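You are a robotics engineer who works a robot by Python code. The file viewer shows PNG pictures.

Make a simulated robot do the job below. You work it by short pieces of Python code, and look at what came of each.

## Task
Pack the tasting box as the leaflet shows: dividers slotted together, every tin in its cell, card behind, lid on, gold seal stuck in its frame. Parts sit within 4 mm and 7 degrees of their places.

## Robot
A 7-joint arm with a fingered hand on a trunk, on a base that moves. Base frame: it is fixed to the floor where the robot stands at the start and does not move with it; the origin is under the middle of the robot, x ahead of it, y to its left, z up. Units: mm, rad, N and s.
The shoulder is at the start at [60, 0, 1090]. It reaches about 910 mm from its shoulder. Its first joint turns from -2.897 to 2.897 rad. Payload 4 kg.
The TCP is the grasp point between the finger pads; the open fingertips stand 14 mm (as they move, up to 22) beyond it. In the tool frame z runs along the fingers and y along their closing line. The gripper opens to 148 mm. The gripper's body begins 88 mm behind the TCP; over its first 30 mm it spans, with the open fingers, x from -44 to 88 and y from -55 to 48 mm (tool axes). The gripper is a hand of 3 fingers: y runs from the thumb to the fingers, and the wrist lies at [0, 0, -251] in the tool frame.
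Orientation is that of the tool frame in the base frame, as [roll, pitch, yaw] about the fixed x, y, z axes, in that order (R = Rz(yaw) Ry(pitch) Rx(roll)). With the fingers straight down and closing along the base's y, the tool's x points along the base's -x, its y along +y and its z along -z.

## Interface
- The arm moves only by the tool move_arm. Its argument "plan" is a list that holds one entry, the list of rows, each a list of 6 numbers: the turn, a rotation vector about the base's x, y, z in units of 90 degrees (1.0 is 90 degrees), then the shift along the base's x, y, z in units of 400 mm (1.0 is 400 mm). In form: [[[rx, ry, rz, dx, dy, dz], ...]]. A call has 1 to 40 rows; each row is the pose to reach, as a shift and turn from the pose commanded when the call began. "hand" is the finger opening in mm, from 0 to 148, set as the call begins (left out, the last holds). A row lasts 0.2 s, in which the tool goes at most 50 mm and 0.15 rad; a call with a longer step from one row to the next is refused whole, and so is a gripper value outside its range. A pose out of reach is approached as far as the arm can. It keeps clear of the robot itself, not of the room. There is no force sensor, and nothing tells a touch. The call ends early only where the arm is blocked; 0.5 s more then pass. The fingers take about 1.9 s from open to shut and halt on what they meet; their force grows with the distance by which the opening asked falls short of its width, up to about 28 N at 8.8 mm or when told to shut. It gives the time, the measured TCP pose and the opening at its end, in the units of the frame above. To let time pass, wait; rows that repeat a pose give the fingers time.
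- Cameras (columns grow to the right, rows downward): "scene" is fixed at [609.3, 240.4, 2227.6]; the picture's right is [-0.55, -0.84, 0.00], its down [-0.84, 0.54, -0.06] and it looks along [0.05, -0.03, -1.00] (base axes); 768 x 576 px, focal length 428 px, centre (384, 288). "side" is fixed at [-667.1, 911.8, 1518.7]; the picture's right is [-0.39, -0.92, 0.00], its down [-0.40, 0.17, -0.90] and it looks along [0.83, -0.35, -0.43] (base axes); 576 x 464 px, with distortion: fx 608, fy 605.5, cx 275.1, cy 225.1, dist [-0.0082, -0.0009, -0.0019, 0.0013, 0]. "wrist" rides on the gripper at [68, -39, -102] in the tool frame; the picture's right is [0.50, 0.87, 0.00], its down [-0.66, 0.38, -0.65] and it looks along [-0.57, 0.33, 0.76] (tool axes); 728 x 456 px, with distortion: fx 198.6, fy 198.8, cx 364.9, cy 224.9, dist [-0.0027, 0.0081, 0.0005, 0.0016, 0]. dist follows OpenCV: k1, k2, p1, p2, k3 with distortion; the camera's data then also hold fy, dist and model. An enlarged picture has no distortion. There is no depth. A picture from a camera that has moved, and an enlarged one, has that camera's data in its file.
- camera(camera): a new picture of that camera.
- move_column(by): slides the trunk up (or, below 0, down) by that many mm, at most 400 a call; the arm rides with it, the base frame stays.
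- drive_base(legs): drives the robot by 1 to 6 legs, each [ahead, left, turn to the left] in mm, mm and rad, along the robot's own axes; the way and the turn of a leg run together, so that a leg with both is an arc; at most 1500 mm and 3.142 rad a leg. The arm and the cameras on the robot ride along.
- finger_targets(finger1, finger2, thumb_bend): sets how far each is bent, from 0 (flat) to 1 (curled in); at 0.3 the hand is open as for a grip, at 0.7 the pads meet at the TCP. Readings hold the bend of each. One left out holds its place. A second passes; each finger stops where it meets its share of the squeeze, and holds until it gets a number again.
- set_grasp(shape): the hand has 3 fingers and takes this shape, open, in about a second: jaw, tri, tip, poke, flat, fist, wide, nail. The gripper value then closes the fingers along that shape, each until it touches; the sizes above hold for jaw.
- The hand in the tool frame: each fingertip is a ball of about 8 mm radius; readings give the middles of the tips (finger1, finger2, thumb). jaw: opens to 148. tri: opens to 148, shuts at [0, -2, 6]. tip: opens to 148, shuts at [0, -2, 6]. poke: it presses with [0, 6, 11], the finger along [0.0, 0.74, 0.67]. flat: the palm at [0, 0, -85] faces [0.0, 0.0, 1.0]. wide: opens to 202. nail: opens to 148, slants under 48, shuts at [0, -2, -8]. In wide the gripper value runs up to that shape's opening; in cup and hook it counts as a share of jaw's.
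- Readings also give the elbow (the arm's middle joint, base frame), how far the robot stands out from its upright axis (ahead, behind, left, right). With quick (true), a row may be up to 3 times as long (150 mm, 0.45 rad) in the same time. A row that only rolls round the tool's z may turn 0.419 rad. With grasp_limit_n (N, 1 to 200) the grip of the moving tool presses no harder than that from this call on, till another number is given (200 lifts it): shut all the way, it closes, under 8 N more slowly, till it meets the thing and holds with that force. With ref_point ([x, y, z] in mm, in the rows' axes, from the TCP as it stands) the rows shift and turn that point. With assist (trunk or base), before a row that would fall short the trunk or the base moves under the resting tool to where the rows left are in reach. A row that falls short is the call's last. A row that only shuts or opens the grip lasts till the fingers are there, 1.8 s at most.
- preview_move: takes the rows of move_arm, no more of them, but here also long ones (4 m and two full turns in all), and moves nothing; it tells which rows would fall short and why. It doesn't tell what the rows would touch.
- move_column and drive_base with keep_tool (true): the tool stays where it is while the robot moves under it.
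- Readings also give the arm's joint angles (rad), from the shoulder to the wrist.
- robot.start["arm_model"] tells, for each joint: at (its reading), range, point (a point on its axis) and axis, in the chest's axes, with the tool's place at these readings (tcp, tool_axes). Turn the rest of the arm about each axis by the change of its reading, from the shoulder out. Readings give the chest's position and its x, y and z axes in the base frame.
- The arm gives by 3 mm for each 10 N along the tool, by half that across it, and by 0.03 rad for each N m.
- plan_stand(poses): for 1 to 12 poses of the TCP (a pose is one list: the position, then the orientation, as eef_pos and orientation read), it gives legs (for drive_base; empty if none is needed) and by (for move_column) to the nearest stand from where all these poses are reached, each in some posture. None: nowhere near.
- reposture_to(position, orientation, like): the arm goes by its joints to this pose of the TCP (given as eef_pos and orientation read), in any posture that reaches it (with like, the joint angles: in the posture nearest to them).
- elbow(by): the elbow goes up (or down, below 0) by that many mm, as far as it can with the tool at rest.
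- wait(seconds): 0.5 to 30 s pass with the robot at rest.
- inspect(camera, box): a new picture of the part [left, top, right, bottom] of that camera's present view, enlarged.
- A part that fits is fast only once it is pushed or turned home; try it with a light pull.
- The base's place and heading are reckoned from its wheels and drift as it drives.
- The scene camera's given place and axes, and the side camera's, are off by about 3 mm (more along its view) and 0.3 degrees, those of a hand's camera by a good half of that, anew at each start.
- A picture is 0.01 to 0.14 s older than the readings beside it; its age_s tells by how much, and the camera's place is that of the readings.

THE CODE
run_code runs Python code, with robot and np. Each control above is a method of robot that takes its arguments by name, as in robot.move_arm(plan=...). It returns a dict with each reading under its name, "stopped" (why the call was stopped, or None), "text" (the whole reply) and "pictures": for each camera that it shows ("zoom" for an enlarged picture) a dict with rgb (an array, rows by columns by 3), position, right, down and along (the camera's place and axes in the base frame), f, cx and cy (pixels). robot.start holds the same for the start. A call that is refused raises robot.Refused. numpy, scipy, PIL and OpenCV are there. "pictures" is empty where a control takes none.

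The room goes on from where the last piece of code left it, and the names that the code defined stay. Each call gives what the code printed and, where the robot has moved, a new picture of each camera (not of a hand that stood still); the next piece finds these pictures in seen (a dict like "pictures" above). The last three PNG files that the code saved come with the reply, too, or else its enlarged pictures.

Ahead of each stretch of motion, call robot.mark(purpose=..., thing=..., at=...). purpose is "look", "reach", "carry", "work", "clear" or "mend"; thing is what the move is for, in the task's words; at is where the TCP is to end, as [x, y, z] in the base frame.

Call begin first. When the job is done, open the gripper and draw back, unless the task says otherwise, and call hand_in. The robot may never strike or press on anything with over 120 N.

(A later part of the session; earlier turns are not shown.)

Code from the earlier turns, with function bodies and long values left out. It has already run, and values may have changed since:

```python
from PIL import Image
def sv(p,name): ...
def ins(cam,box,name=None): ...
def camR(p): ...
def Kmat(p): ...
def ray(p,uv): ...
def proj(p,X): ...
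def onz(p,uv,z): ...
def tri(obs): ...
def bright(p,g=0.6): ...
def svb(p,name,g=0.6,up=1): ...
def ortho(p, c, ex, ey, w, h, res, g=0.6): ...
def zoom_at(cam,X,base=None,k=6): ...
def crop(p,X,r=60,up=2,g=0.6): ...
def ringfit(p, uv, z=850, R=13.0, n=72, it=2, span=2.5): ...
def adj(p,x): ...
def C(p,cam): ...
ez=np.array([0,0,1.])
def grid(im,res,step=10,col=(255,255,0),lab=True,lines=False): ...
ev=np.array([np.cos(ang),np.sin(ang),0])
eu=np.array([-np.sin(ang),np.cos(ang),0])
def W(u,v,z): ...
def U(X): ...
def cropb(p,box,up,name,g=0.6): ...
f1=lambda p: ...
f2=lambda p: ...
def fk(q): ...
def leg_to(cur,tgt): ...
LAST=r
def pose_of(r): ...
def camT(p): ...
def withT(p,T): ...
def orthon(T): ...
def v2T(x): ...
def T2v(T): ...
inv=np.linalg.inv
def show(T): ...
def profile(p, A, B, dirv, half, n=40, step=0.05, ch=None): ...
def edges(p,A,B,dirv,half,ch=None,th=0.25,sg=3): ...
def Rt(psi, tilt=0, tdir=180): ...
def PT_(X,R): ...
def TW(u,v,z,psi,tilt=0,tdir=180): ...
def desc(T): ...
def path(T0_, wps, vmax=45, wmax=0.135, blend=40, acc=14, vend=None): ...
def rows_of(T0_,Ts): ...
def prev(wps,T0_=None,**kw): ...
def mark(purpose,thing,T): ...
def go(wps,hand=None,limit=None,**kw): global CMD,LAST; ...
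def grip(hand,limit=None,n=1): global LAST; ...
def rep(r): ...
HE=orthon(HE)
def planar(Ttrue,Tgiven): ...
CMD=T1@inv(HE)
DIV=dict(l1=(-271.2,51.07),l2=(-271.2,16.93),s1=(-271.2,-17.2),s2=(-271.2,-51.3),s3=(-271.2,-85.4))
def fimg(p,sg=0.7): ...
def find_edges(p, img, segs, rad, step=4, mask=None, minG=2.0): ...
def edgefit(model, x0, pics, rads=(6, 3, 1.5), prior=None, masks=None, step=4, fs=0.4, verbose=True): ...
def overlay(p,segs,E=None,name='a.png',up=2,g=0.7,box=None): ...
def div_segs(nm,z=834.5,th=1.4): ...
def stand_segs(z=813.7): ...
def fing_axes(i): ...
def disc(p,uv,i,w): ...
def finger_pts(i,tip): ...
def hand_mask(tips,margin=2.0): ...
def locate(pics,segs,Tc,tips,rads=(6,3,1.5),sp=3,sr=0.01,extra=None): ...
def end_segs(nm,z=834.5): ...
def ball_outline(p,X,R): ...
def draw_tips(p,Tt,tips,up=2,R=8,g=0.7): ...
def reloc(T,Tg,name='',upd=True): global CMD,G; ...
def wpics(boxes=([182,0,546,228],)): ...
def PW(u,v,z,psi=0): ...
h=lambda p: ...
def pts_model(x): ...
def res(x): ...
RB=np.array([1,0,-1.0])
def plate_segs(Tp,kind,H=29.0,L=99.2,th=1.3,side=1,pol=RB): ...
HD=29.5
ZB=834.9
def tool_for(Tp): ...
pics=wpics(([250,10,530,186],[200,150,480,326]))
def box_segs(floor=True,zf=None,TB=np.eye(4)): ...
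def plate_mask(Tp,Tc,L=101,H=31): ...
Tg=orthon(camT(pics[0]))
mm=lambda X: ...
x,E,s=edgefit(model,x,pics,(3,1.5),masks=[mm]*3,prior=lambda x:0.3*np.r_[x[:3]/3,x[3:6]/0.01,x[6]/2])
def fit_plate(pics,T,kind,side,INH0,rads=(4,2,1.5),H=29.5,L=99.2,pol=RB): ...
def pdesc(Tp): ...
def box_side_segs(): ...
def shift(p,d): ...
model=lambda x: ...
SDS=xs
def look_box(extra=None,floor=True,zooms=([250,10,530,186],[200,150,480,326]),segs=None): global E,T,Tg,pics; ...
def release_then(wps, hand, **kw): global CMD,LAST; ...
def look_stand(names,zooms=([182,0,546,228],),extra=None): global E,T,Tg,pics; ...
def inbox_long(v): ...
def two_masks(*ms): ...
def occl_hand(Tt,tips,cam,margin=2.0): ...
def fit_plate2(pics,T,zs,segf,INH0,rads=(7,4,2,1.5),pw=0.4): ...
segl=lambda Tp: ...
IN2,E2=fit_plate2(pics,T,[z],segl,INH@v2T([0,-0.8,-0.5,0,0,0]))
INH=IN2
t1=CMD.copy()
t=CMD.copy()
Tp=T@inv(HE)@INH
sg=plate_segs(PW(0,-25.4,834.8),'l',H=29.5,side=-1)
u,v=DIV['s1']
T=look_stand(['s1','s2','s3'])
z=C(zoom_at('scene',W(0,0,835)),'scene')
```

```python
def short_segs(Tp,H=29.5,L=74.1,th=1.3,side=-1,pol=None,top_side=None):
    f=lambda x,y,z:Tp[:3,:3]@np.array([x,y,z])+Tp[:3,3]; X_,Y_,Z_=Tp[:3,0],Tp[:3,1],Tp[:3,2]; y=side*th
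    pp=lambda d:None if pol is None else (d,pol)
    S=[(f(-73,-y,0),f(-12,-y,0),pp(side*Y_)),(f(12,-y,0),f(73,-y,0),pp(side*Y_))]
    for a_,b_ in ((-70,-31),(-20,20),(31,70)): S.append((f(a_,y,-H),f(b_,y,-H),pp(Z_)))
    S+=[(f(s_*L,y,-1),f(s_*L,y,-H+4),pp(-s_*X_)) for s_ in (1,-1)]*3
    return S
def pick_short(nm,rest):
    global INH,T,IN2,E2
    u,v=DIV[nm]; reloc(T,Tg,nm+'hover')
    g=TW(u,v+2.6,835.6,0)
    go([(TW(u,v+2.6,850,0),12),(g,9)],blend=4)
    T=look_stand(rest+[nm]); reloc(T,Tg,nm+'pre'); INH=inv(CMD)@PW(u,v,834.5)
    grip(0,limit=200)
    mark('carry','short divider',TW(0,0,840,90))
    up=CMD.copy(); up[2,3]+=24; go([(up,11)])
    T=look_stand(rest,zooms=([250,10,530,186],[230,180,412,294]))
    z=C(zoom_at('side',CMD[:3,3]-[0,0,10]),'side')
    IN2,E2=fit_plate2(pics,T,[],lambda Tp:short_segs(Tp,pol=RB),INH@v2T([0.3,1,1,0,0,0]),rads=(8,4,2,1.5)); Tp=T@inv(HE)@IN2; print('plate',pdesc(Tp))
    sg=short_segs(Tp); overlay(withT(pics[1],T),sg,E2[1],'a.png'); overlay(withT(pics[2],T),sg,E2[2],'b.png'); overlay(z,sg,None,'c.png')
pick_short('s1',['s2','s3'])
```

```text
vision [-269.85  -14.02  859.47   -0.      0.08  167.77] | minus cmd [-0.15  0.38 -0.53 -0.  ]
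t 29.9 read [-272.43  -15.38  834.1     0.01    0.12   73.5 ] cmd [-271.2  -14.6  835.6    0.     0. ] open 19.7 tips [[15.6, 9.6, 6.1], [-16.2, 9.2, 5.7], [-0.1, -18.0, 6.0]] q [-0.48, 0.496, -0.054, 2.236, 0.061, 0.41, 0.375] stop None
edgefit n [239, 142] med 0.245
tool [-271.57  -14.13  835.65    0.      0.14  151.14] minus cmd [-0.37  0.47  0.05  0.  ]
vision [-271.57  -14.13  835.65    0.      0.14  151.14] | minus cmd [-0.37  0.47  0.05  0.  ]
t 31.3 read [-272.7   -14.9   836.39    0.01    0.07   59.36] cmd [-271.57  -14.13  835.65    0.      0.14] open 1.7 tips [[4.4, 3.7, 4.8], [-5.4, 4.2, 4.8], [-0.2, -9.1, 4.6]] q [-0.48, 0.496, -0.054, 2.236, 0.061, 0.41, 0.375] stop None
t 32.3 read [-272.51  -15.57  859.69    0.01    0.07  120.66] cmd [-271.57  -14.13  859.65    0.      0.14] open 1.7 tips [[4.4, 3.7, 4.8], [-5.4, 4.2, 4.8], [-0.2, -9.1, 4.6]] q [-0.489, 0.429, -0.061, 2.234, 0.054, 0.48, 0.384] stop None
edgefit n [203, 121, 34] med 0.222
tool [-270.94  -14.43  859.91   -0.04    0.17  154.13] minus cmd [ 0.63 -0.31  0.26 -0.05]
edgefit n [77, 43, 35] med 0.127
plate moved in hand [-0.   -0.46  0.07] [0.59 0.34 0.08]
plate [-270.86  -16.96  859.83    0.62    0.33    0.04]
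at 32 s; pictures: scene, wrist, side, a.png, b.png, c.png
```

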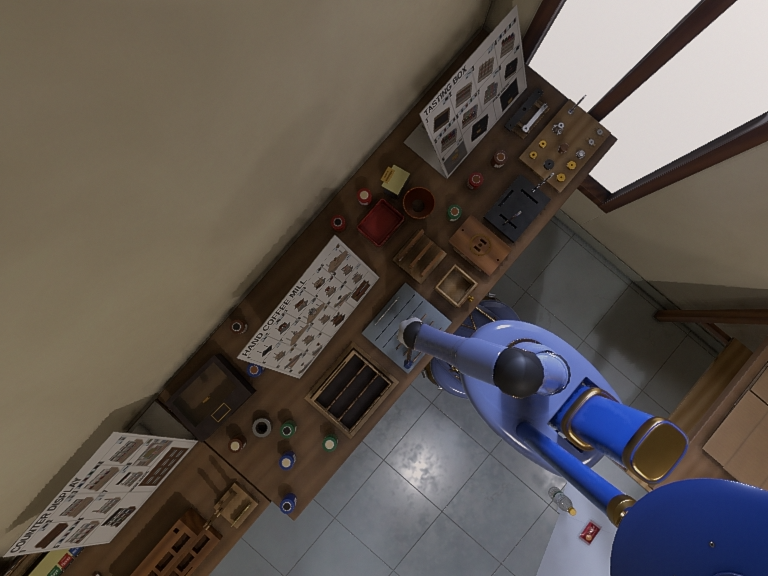

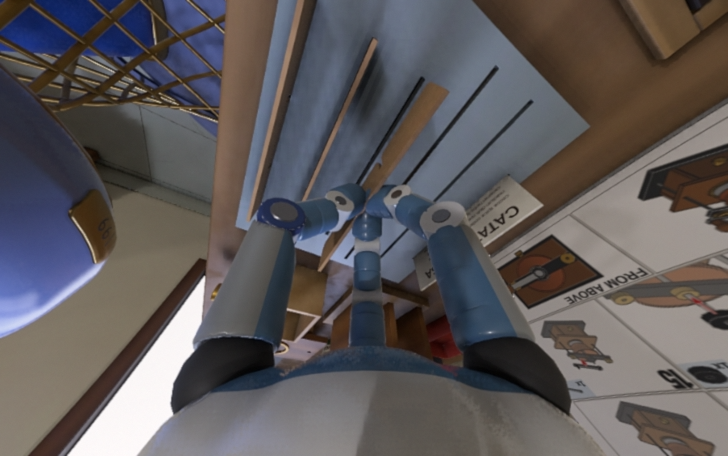

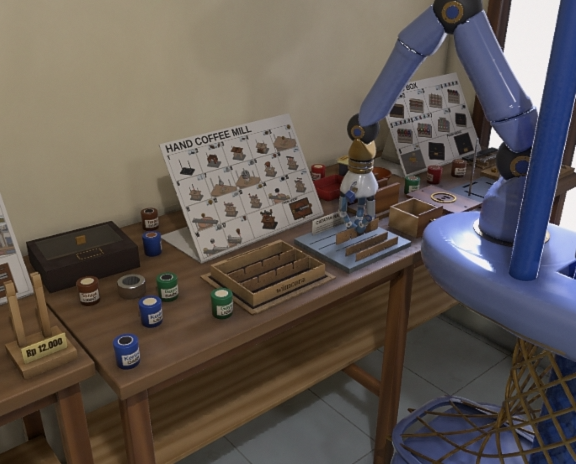

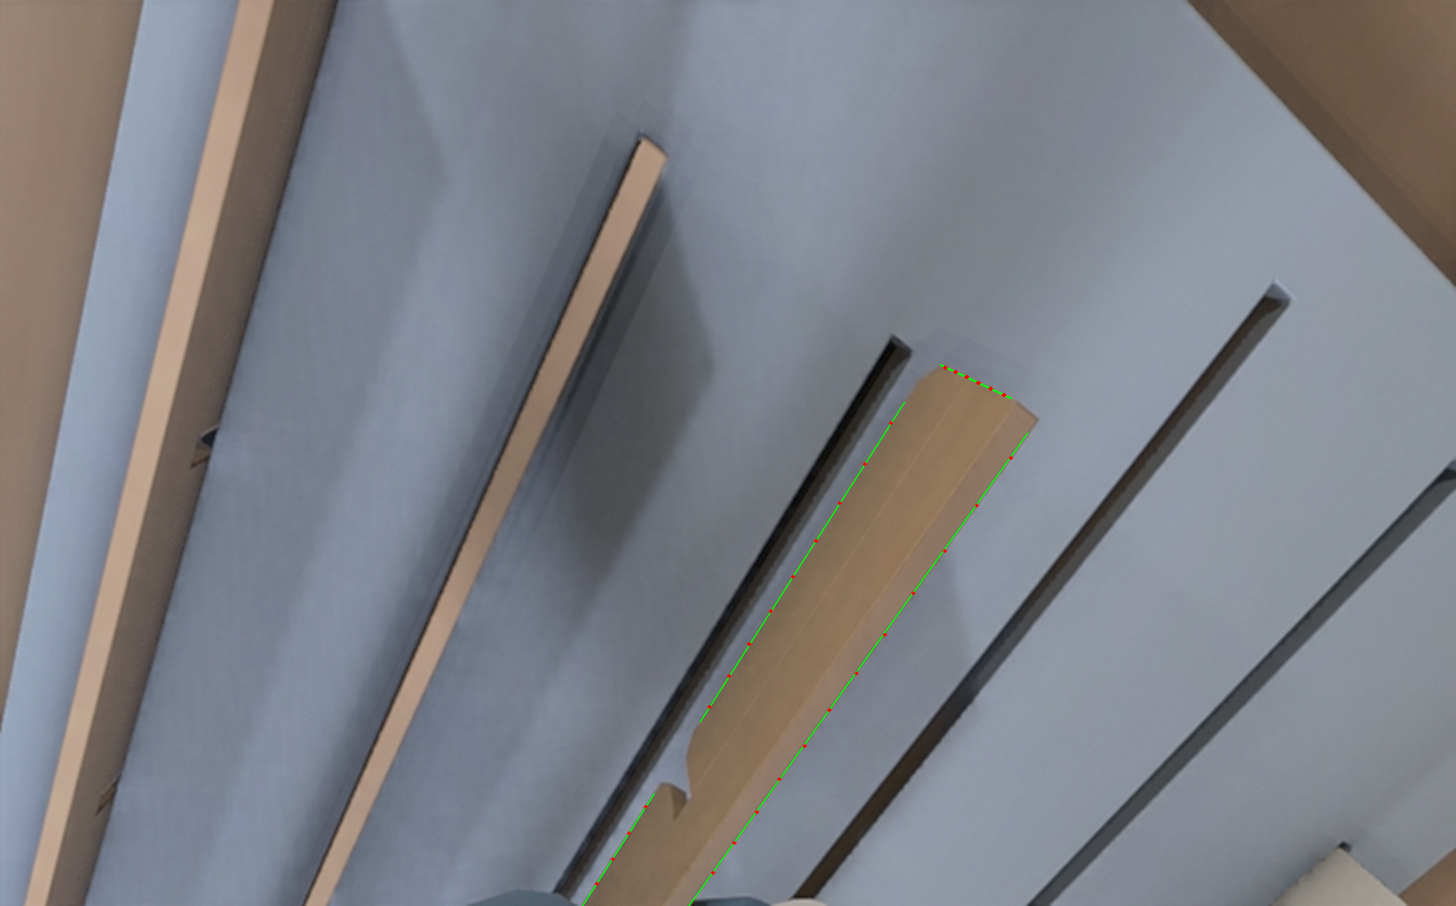

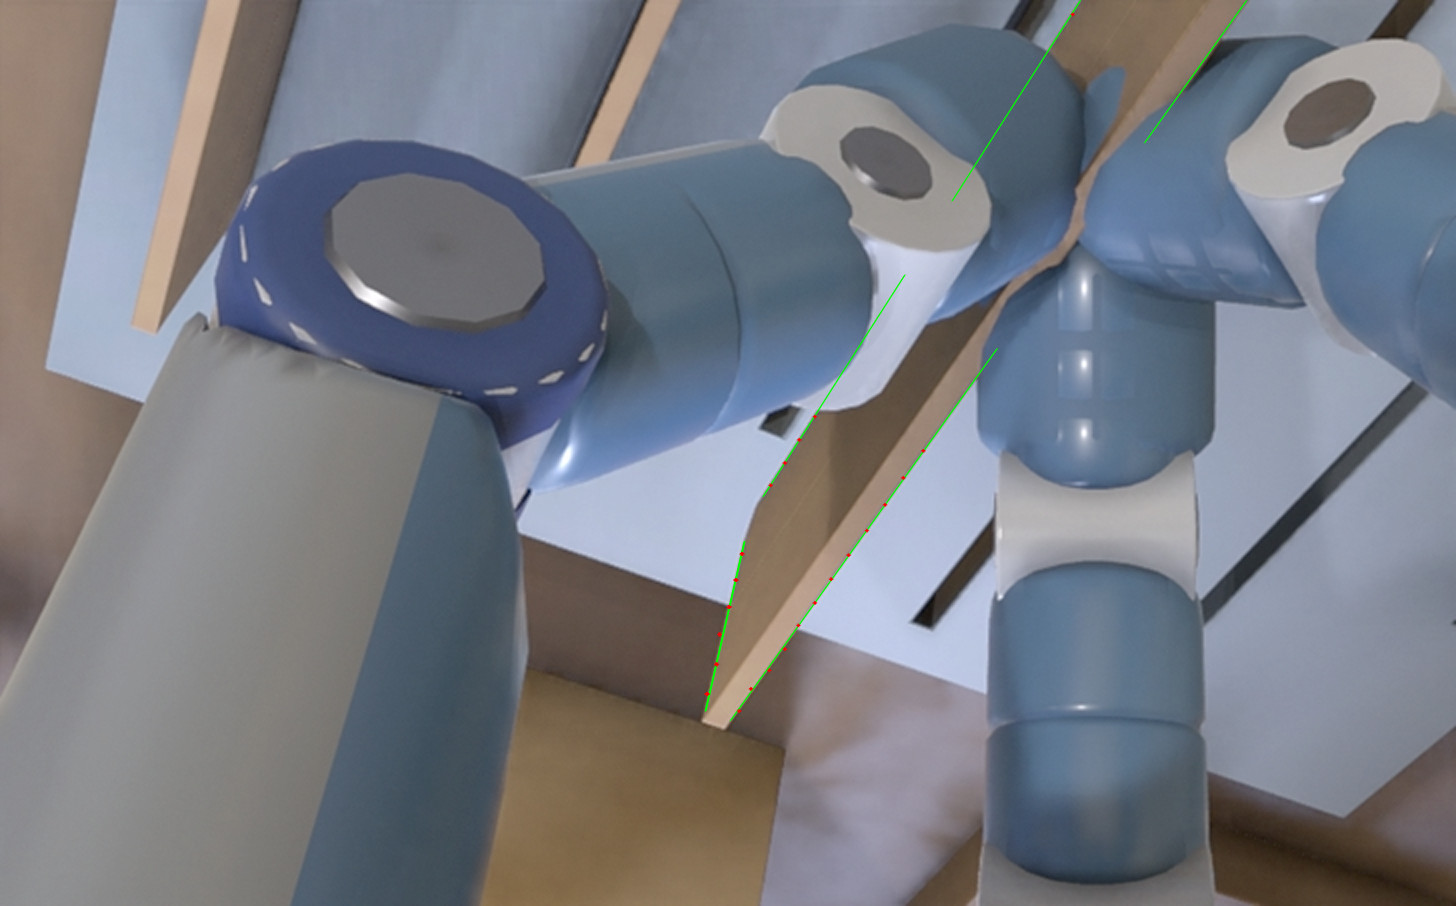

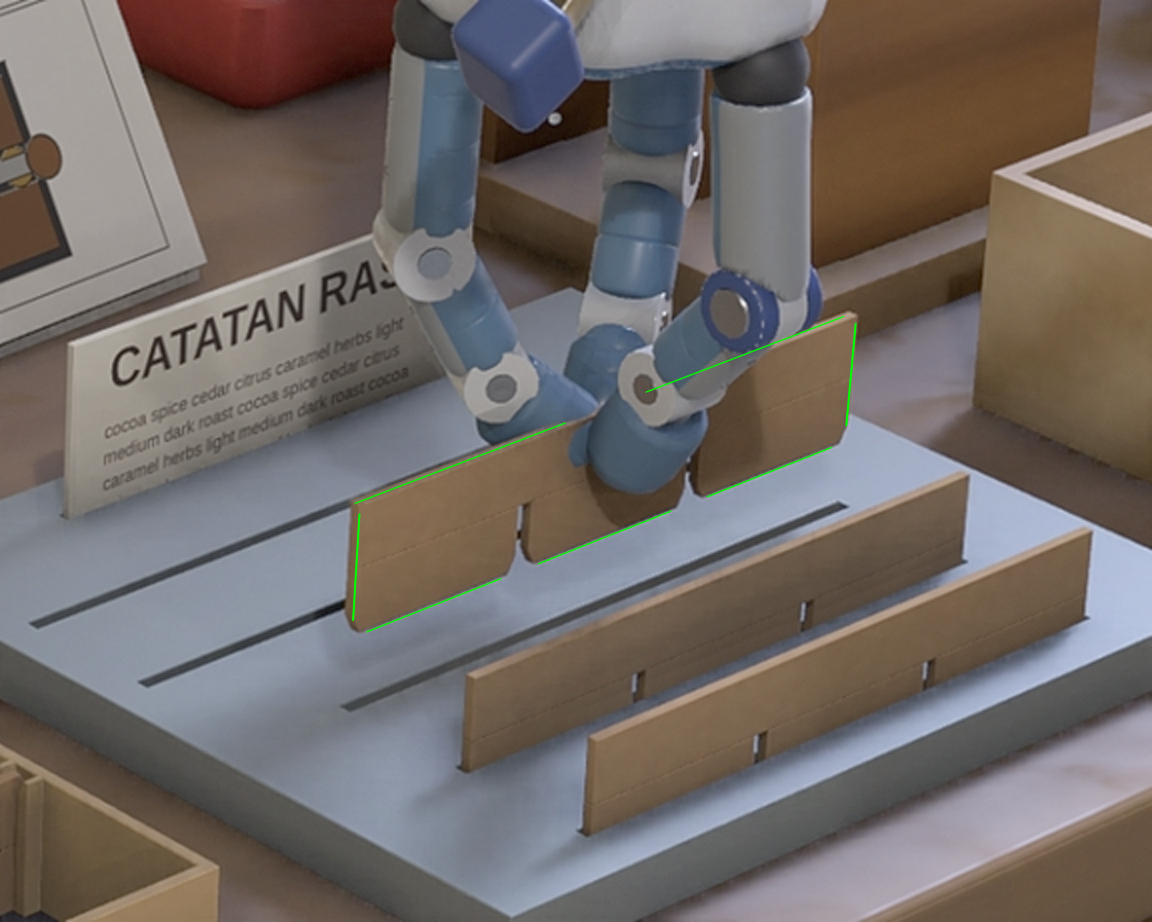

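```python
def inbox_masks(Tc,shorts=()):
    ms=[plate_mask(PW(0,v_,834.8),Tc) for v_ in (24.8,-25.2)]+[plate_mask(PW(u_,0,834.8,90),Tc,L=75) for u_ in shorts]
    return two_masks(*ms)
def hover_short(uu,placed,bias=(0,0)):
    global INH,T,IN2,E2,z
    reloc(T,Tg,'slift'); INH=IN2
    tgt=tool_for(PW(uu+bias[0],bias[1],ZB+HD+6,90))
    w1_=CMD.copy(); w1_[2,3]=tgt[2,3]+14; w2_=tgt.copy(); w2_[2,3]+=12
    mark('carry','short divider',tool_for(PW(uu,0,837,90)))
    go([(w1_,25),(w2_,45),(tgt,20)],blend=[12,12])
    T=look_box(lambda Tc:two_masks(plate_mask(Tc@inv(HE)@INH,Tc,L=76),inbox_masks(Tc,placed)))
    z=shift(C(zoom_at('side',CMD[:3,3]-[0,0,20]),'side'),SDS)
    IN2,E2=fit_plate2(pics,T,[],lambda Tp:short_segs(Tp),INH,rads=(4,2,1.5),pw=1.0); Tp=T@inv(HE)@IN2; print('plate',pdesc(Tp),'bottom',U((Tp@[0,0,-29.5,1])[:3]))
    sg=short_segs(Tp); overlay(withT(pics[1],T),sg+box_segs(),E2[1],'a.png'); overlay(withT(pics[2],T),sg+box_segs(),E2[2],'b.png'); overlay(z,short_segs(Tp,side=1),None,'c.png')
hover_short(51.1,[])
```

```text
vision [-270.94  -14.43  859.91   -0.04    0.17  154.13] | minus cmd [ 0.63 -0.31  0.26 -0.05]
t 36.0 read [ 51.98  -0.39 869.72  89.8    0.98 121.47] cmd [ 53.63   0.08 870.45  89.92   0.62] open 1.3 tips [[4.4, 3.7, 4.8], [-5.4, 4.2, 4.8], [-0.2, -9.1, 4.6]] q [-0.785, 0.942, 0.318, 1.22, -0.316, 1.035, -0.428] stop None
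edgefit n [226, 90, 76] med 0.152
tool [ 55.87   0.46 869.97  89.86   1.06 117.12] minus cmd [ 2.24  0.38 -0.48 -0.06]
edgefit n [77, 43, 41] med 0.216
plate moved in hand [ 0.27 -0.53  1.54] [-0.11  1.43  0.35]
plate [ 52.82   0.65 871.49  -0.59   1.36  90.27] bottom [ 52.52  -0.05 841.99]
at 36 s; pictures: scene, wrist, side, a.png, b.png, c.png
```

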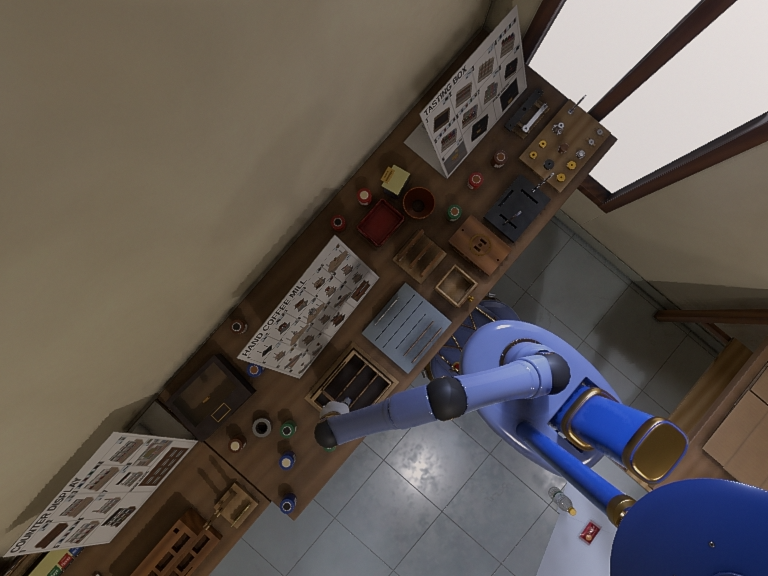

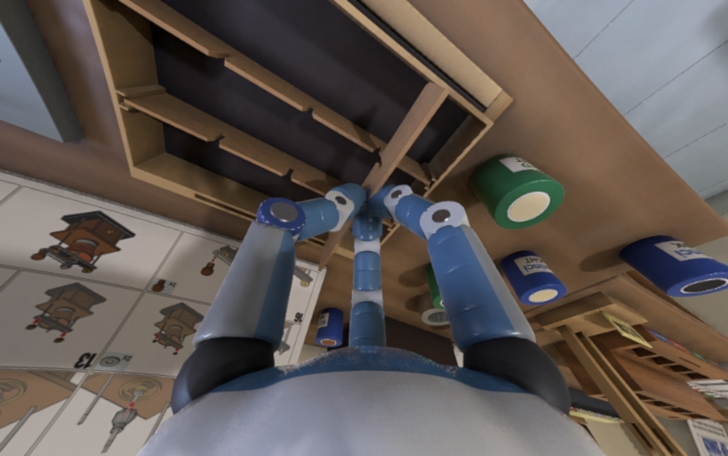

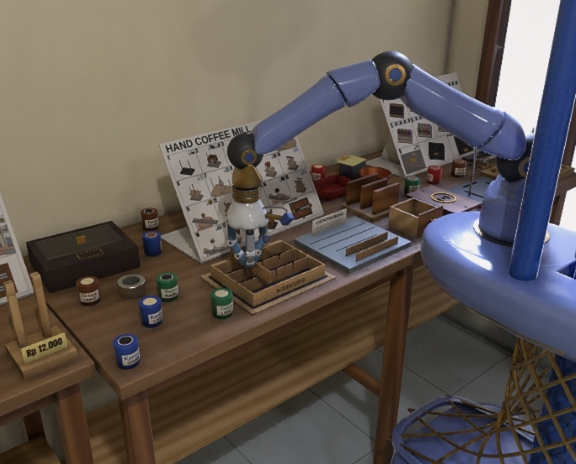

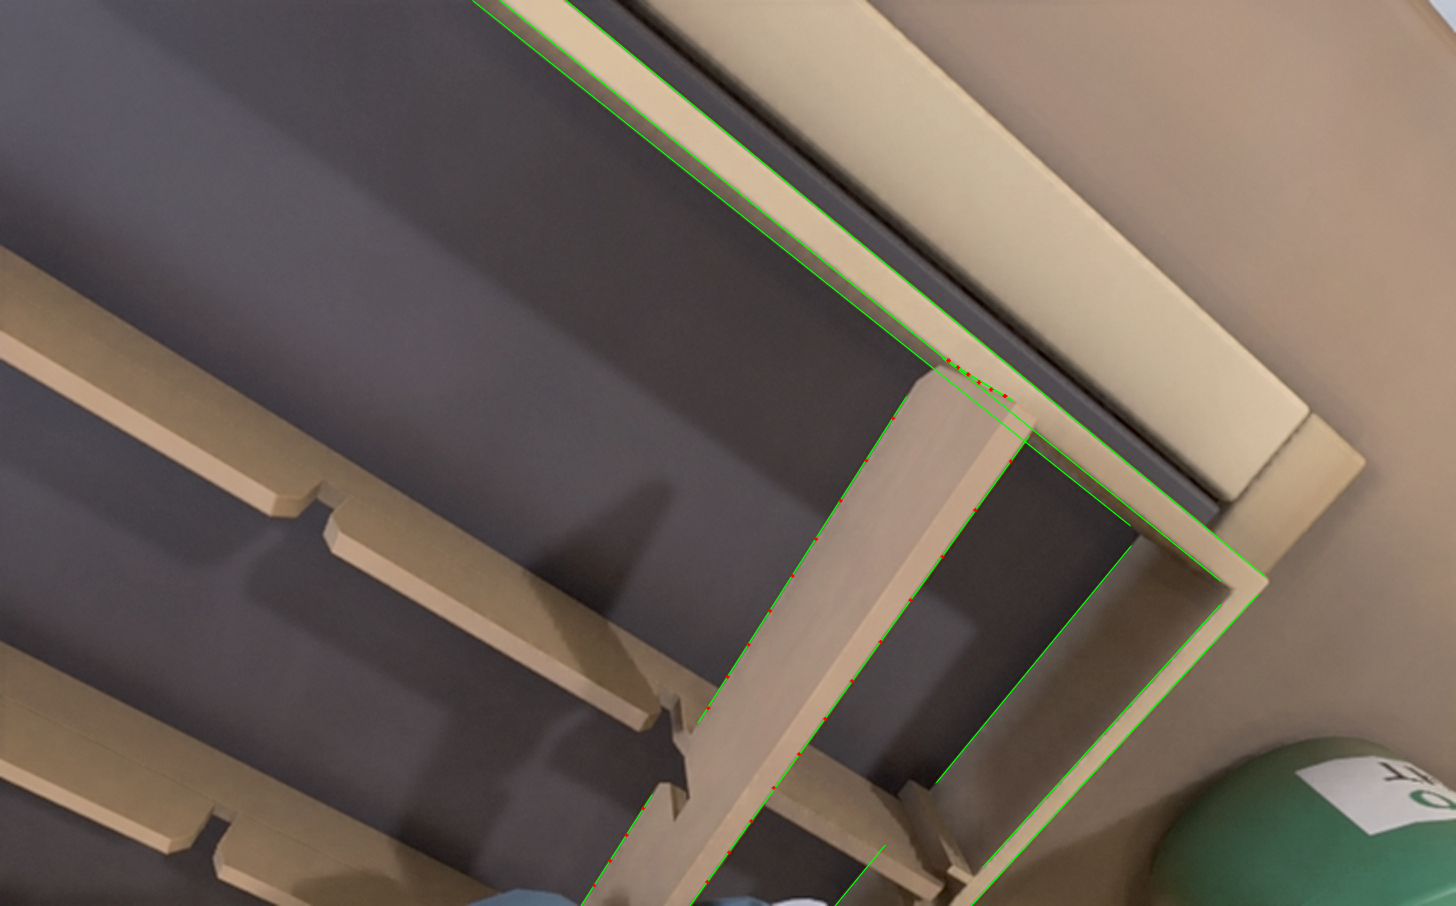

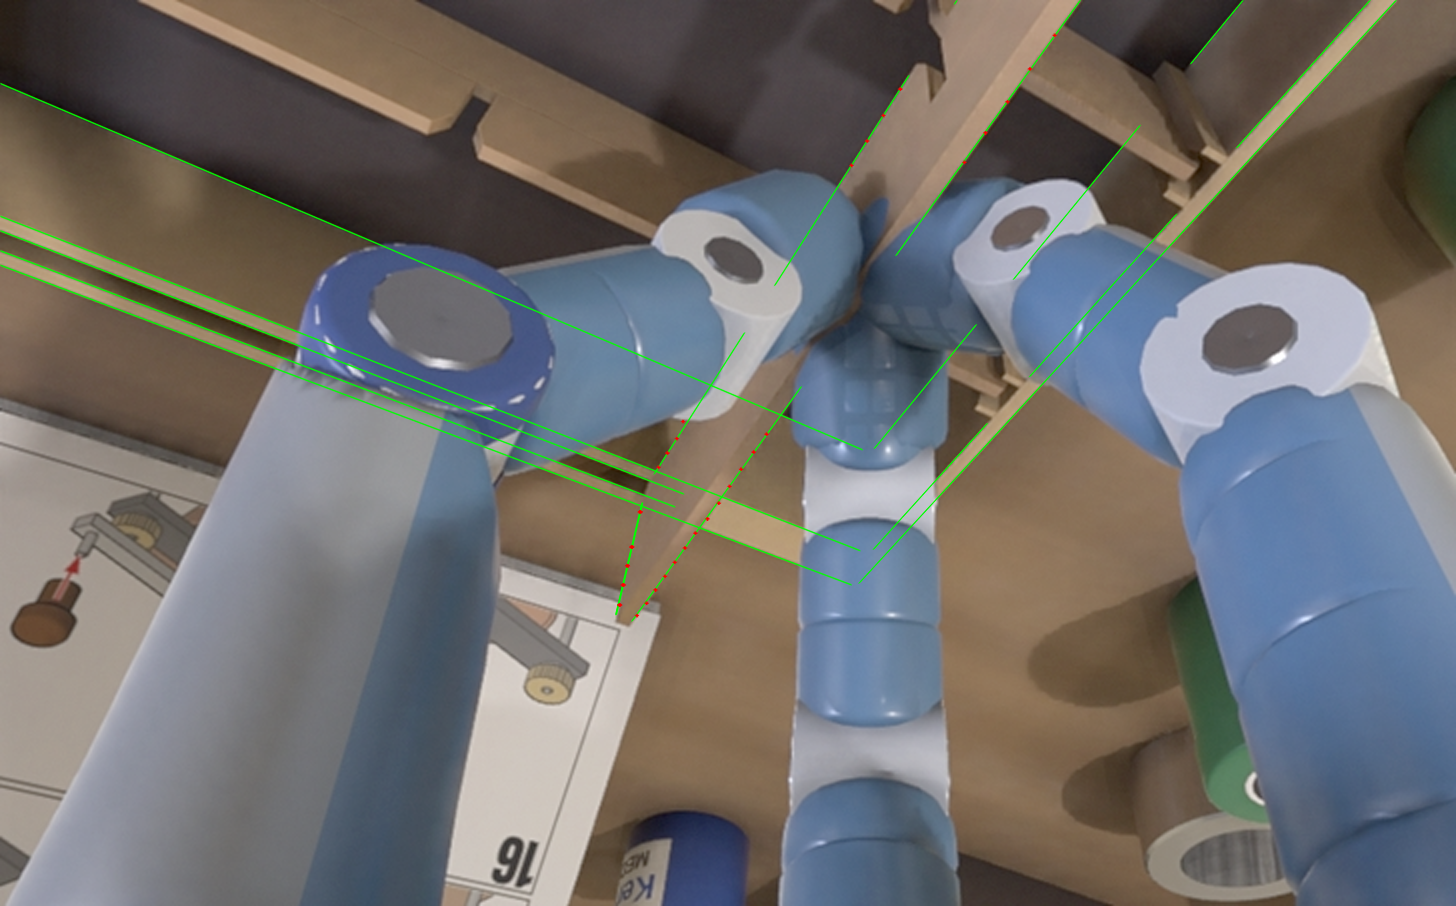

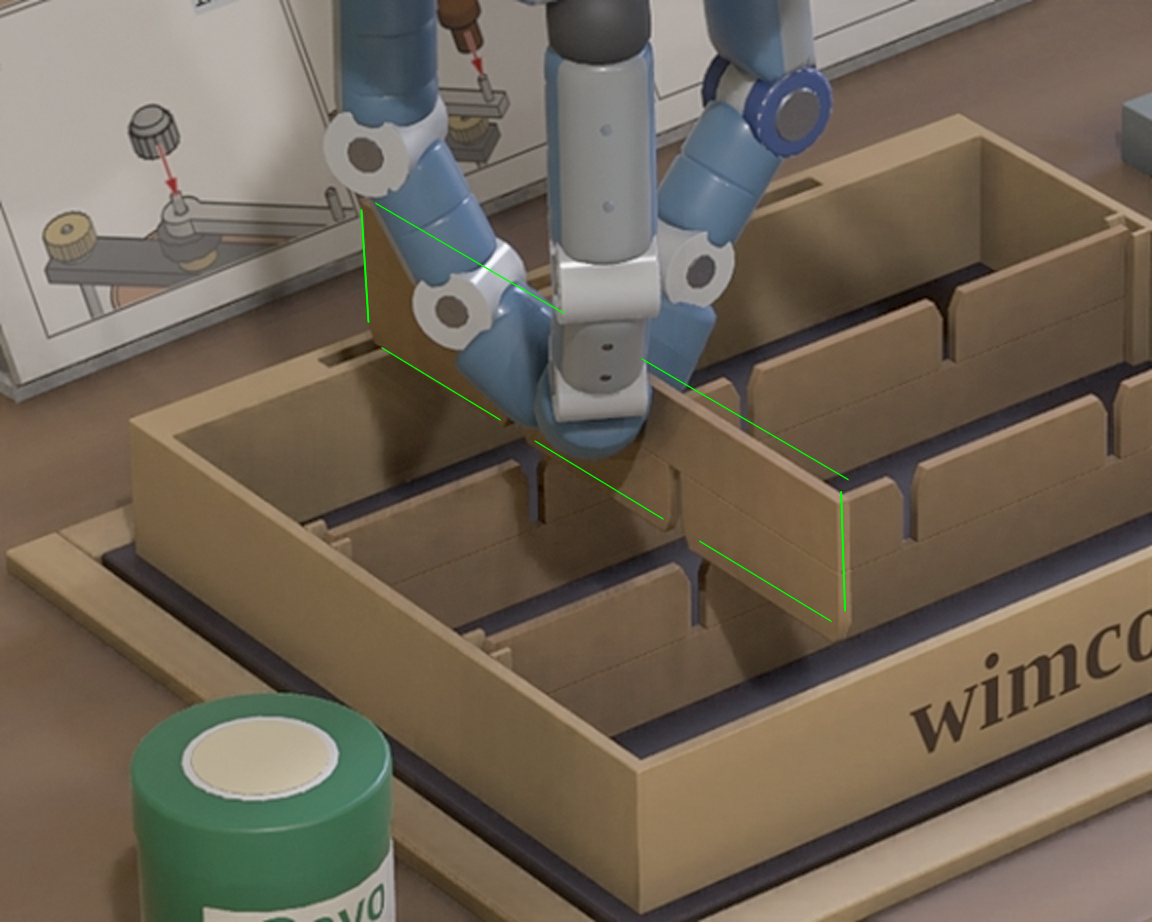

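```python
Tp=T@inv(HE)@INH; print('plate',pdesc(Tp),'bottom',U((Tp@[0,0,-29.5,1])[:3]))
overlay(z,short_segs(Tp,side=1),None,'c.png',box=(150,70,480,350),up=4); overlay(withT(pics[1],T),short_segs(Tp),None,'a.png',box=(250,130,600,452),up=3)
```

```text
plate [ 53.34   0.38 869.94  -0.48  -0.08  89.94] bottom [ 53.09   0.42 840.44]
at 36 s; pictures: c.png, a.png
```

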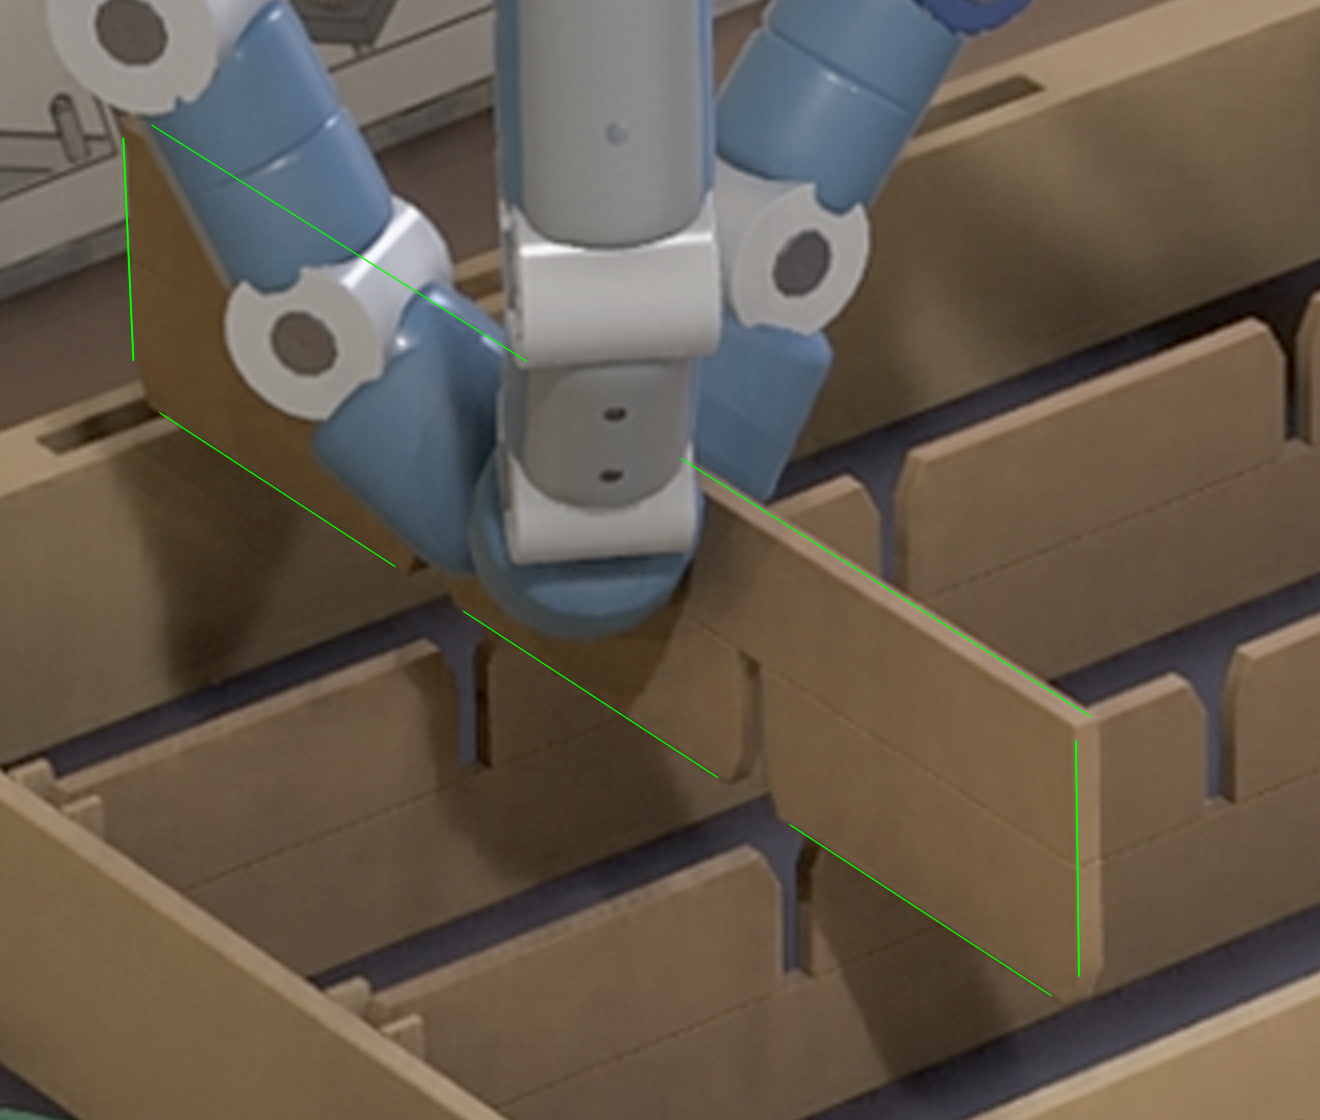

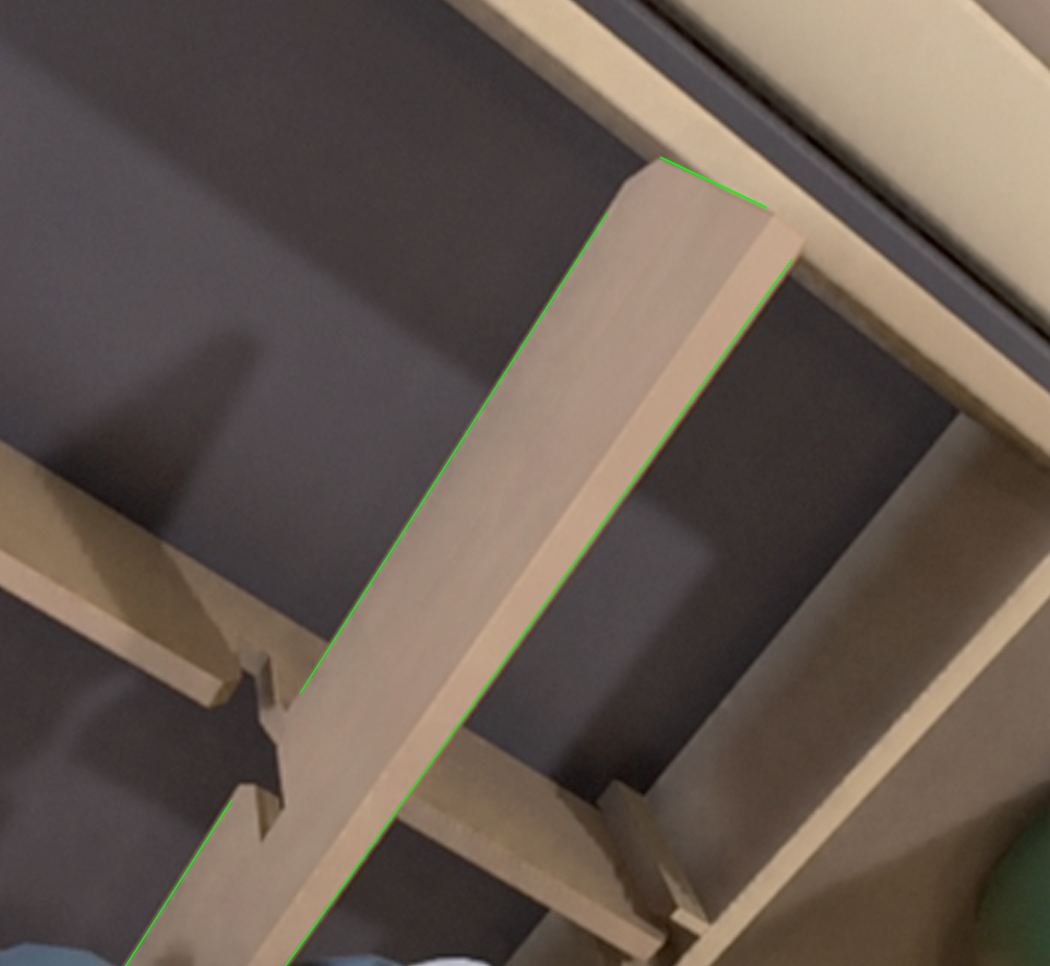

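```python
reloc(T,Tg,'s1hov')
t0=CMD.copy(); t0[:3,3]+=-2.2*eu-0.4*ev-3*ez
t=t0.copy(); t[2,3]+=840.5-(869.94-3)
r=go([(t0,5),(t,8)],blend=1.5)
T=look_box(lambda Tc:two_masks(plate_mask(Tc@inv(HE)@INH,Tc,L=76),inbox_masks(Tc,[]))); Tp=T@inv(HE)@INH; print('plate',pdesc(Tp))
z=shift(C(zoom_at('side',CMD[:3,3]-[0,0,10]),'side'),SDS)
overlay(z,short_segs(Tp,side=1),None,'c.png',box=(150,70,480,350),up=4); overlay(withT(pics[1],T),short_segs(Tp),None,'a.png'); overlay(withT(pics[2],T),short_segs(Tp),None,'b.png')
```

```text
vision [ 55.87   0.46 869.97  89.86   1.06 117.12] | minus cmd [ 2.24  0.38 -0.48 -0.06]
t 37.4 read [ 53.39  -2.06 839.93  90.26   1.06 116.  ] cmd [ 53.67   0.06 840.53  89.86   1.06] open 1.3 tips [[4.4, 3.7, 4.8], [-5.4, 4.2, 4.8], [-0.2, -9.1, 4.6]] q [-0.785, 0.983, 0.307, 1.243, -0.328, 0.974, -0.428] stop None
edgefit n [267, 86, 89] med 0.143
tool [ 53.15  -0.24 840.32  90.31   1.02 118.41] minus cmd [-0.52 -0.31 -0.21  0.44]
plate [ 50.62  -0.3  840.29  -0.44  -0.07  90.38]
at 37 s; pictures: scene, wrist, side, c.png, a.png, b.png
```

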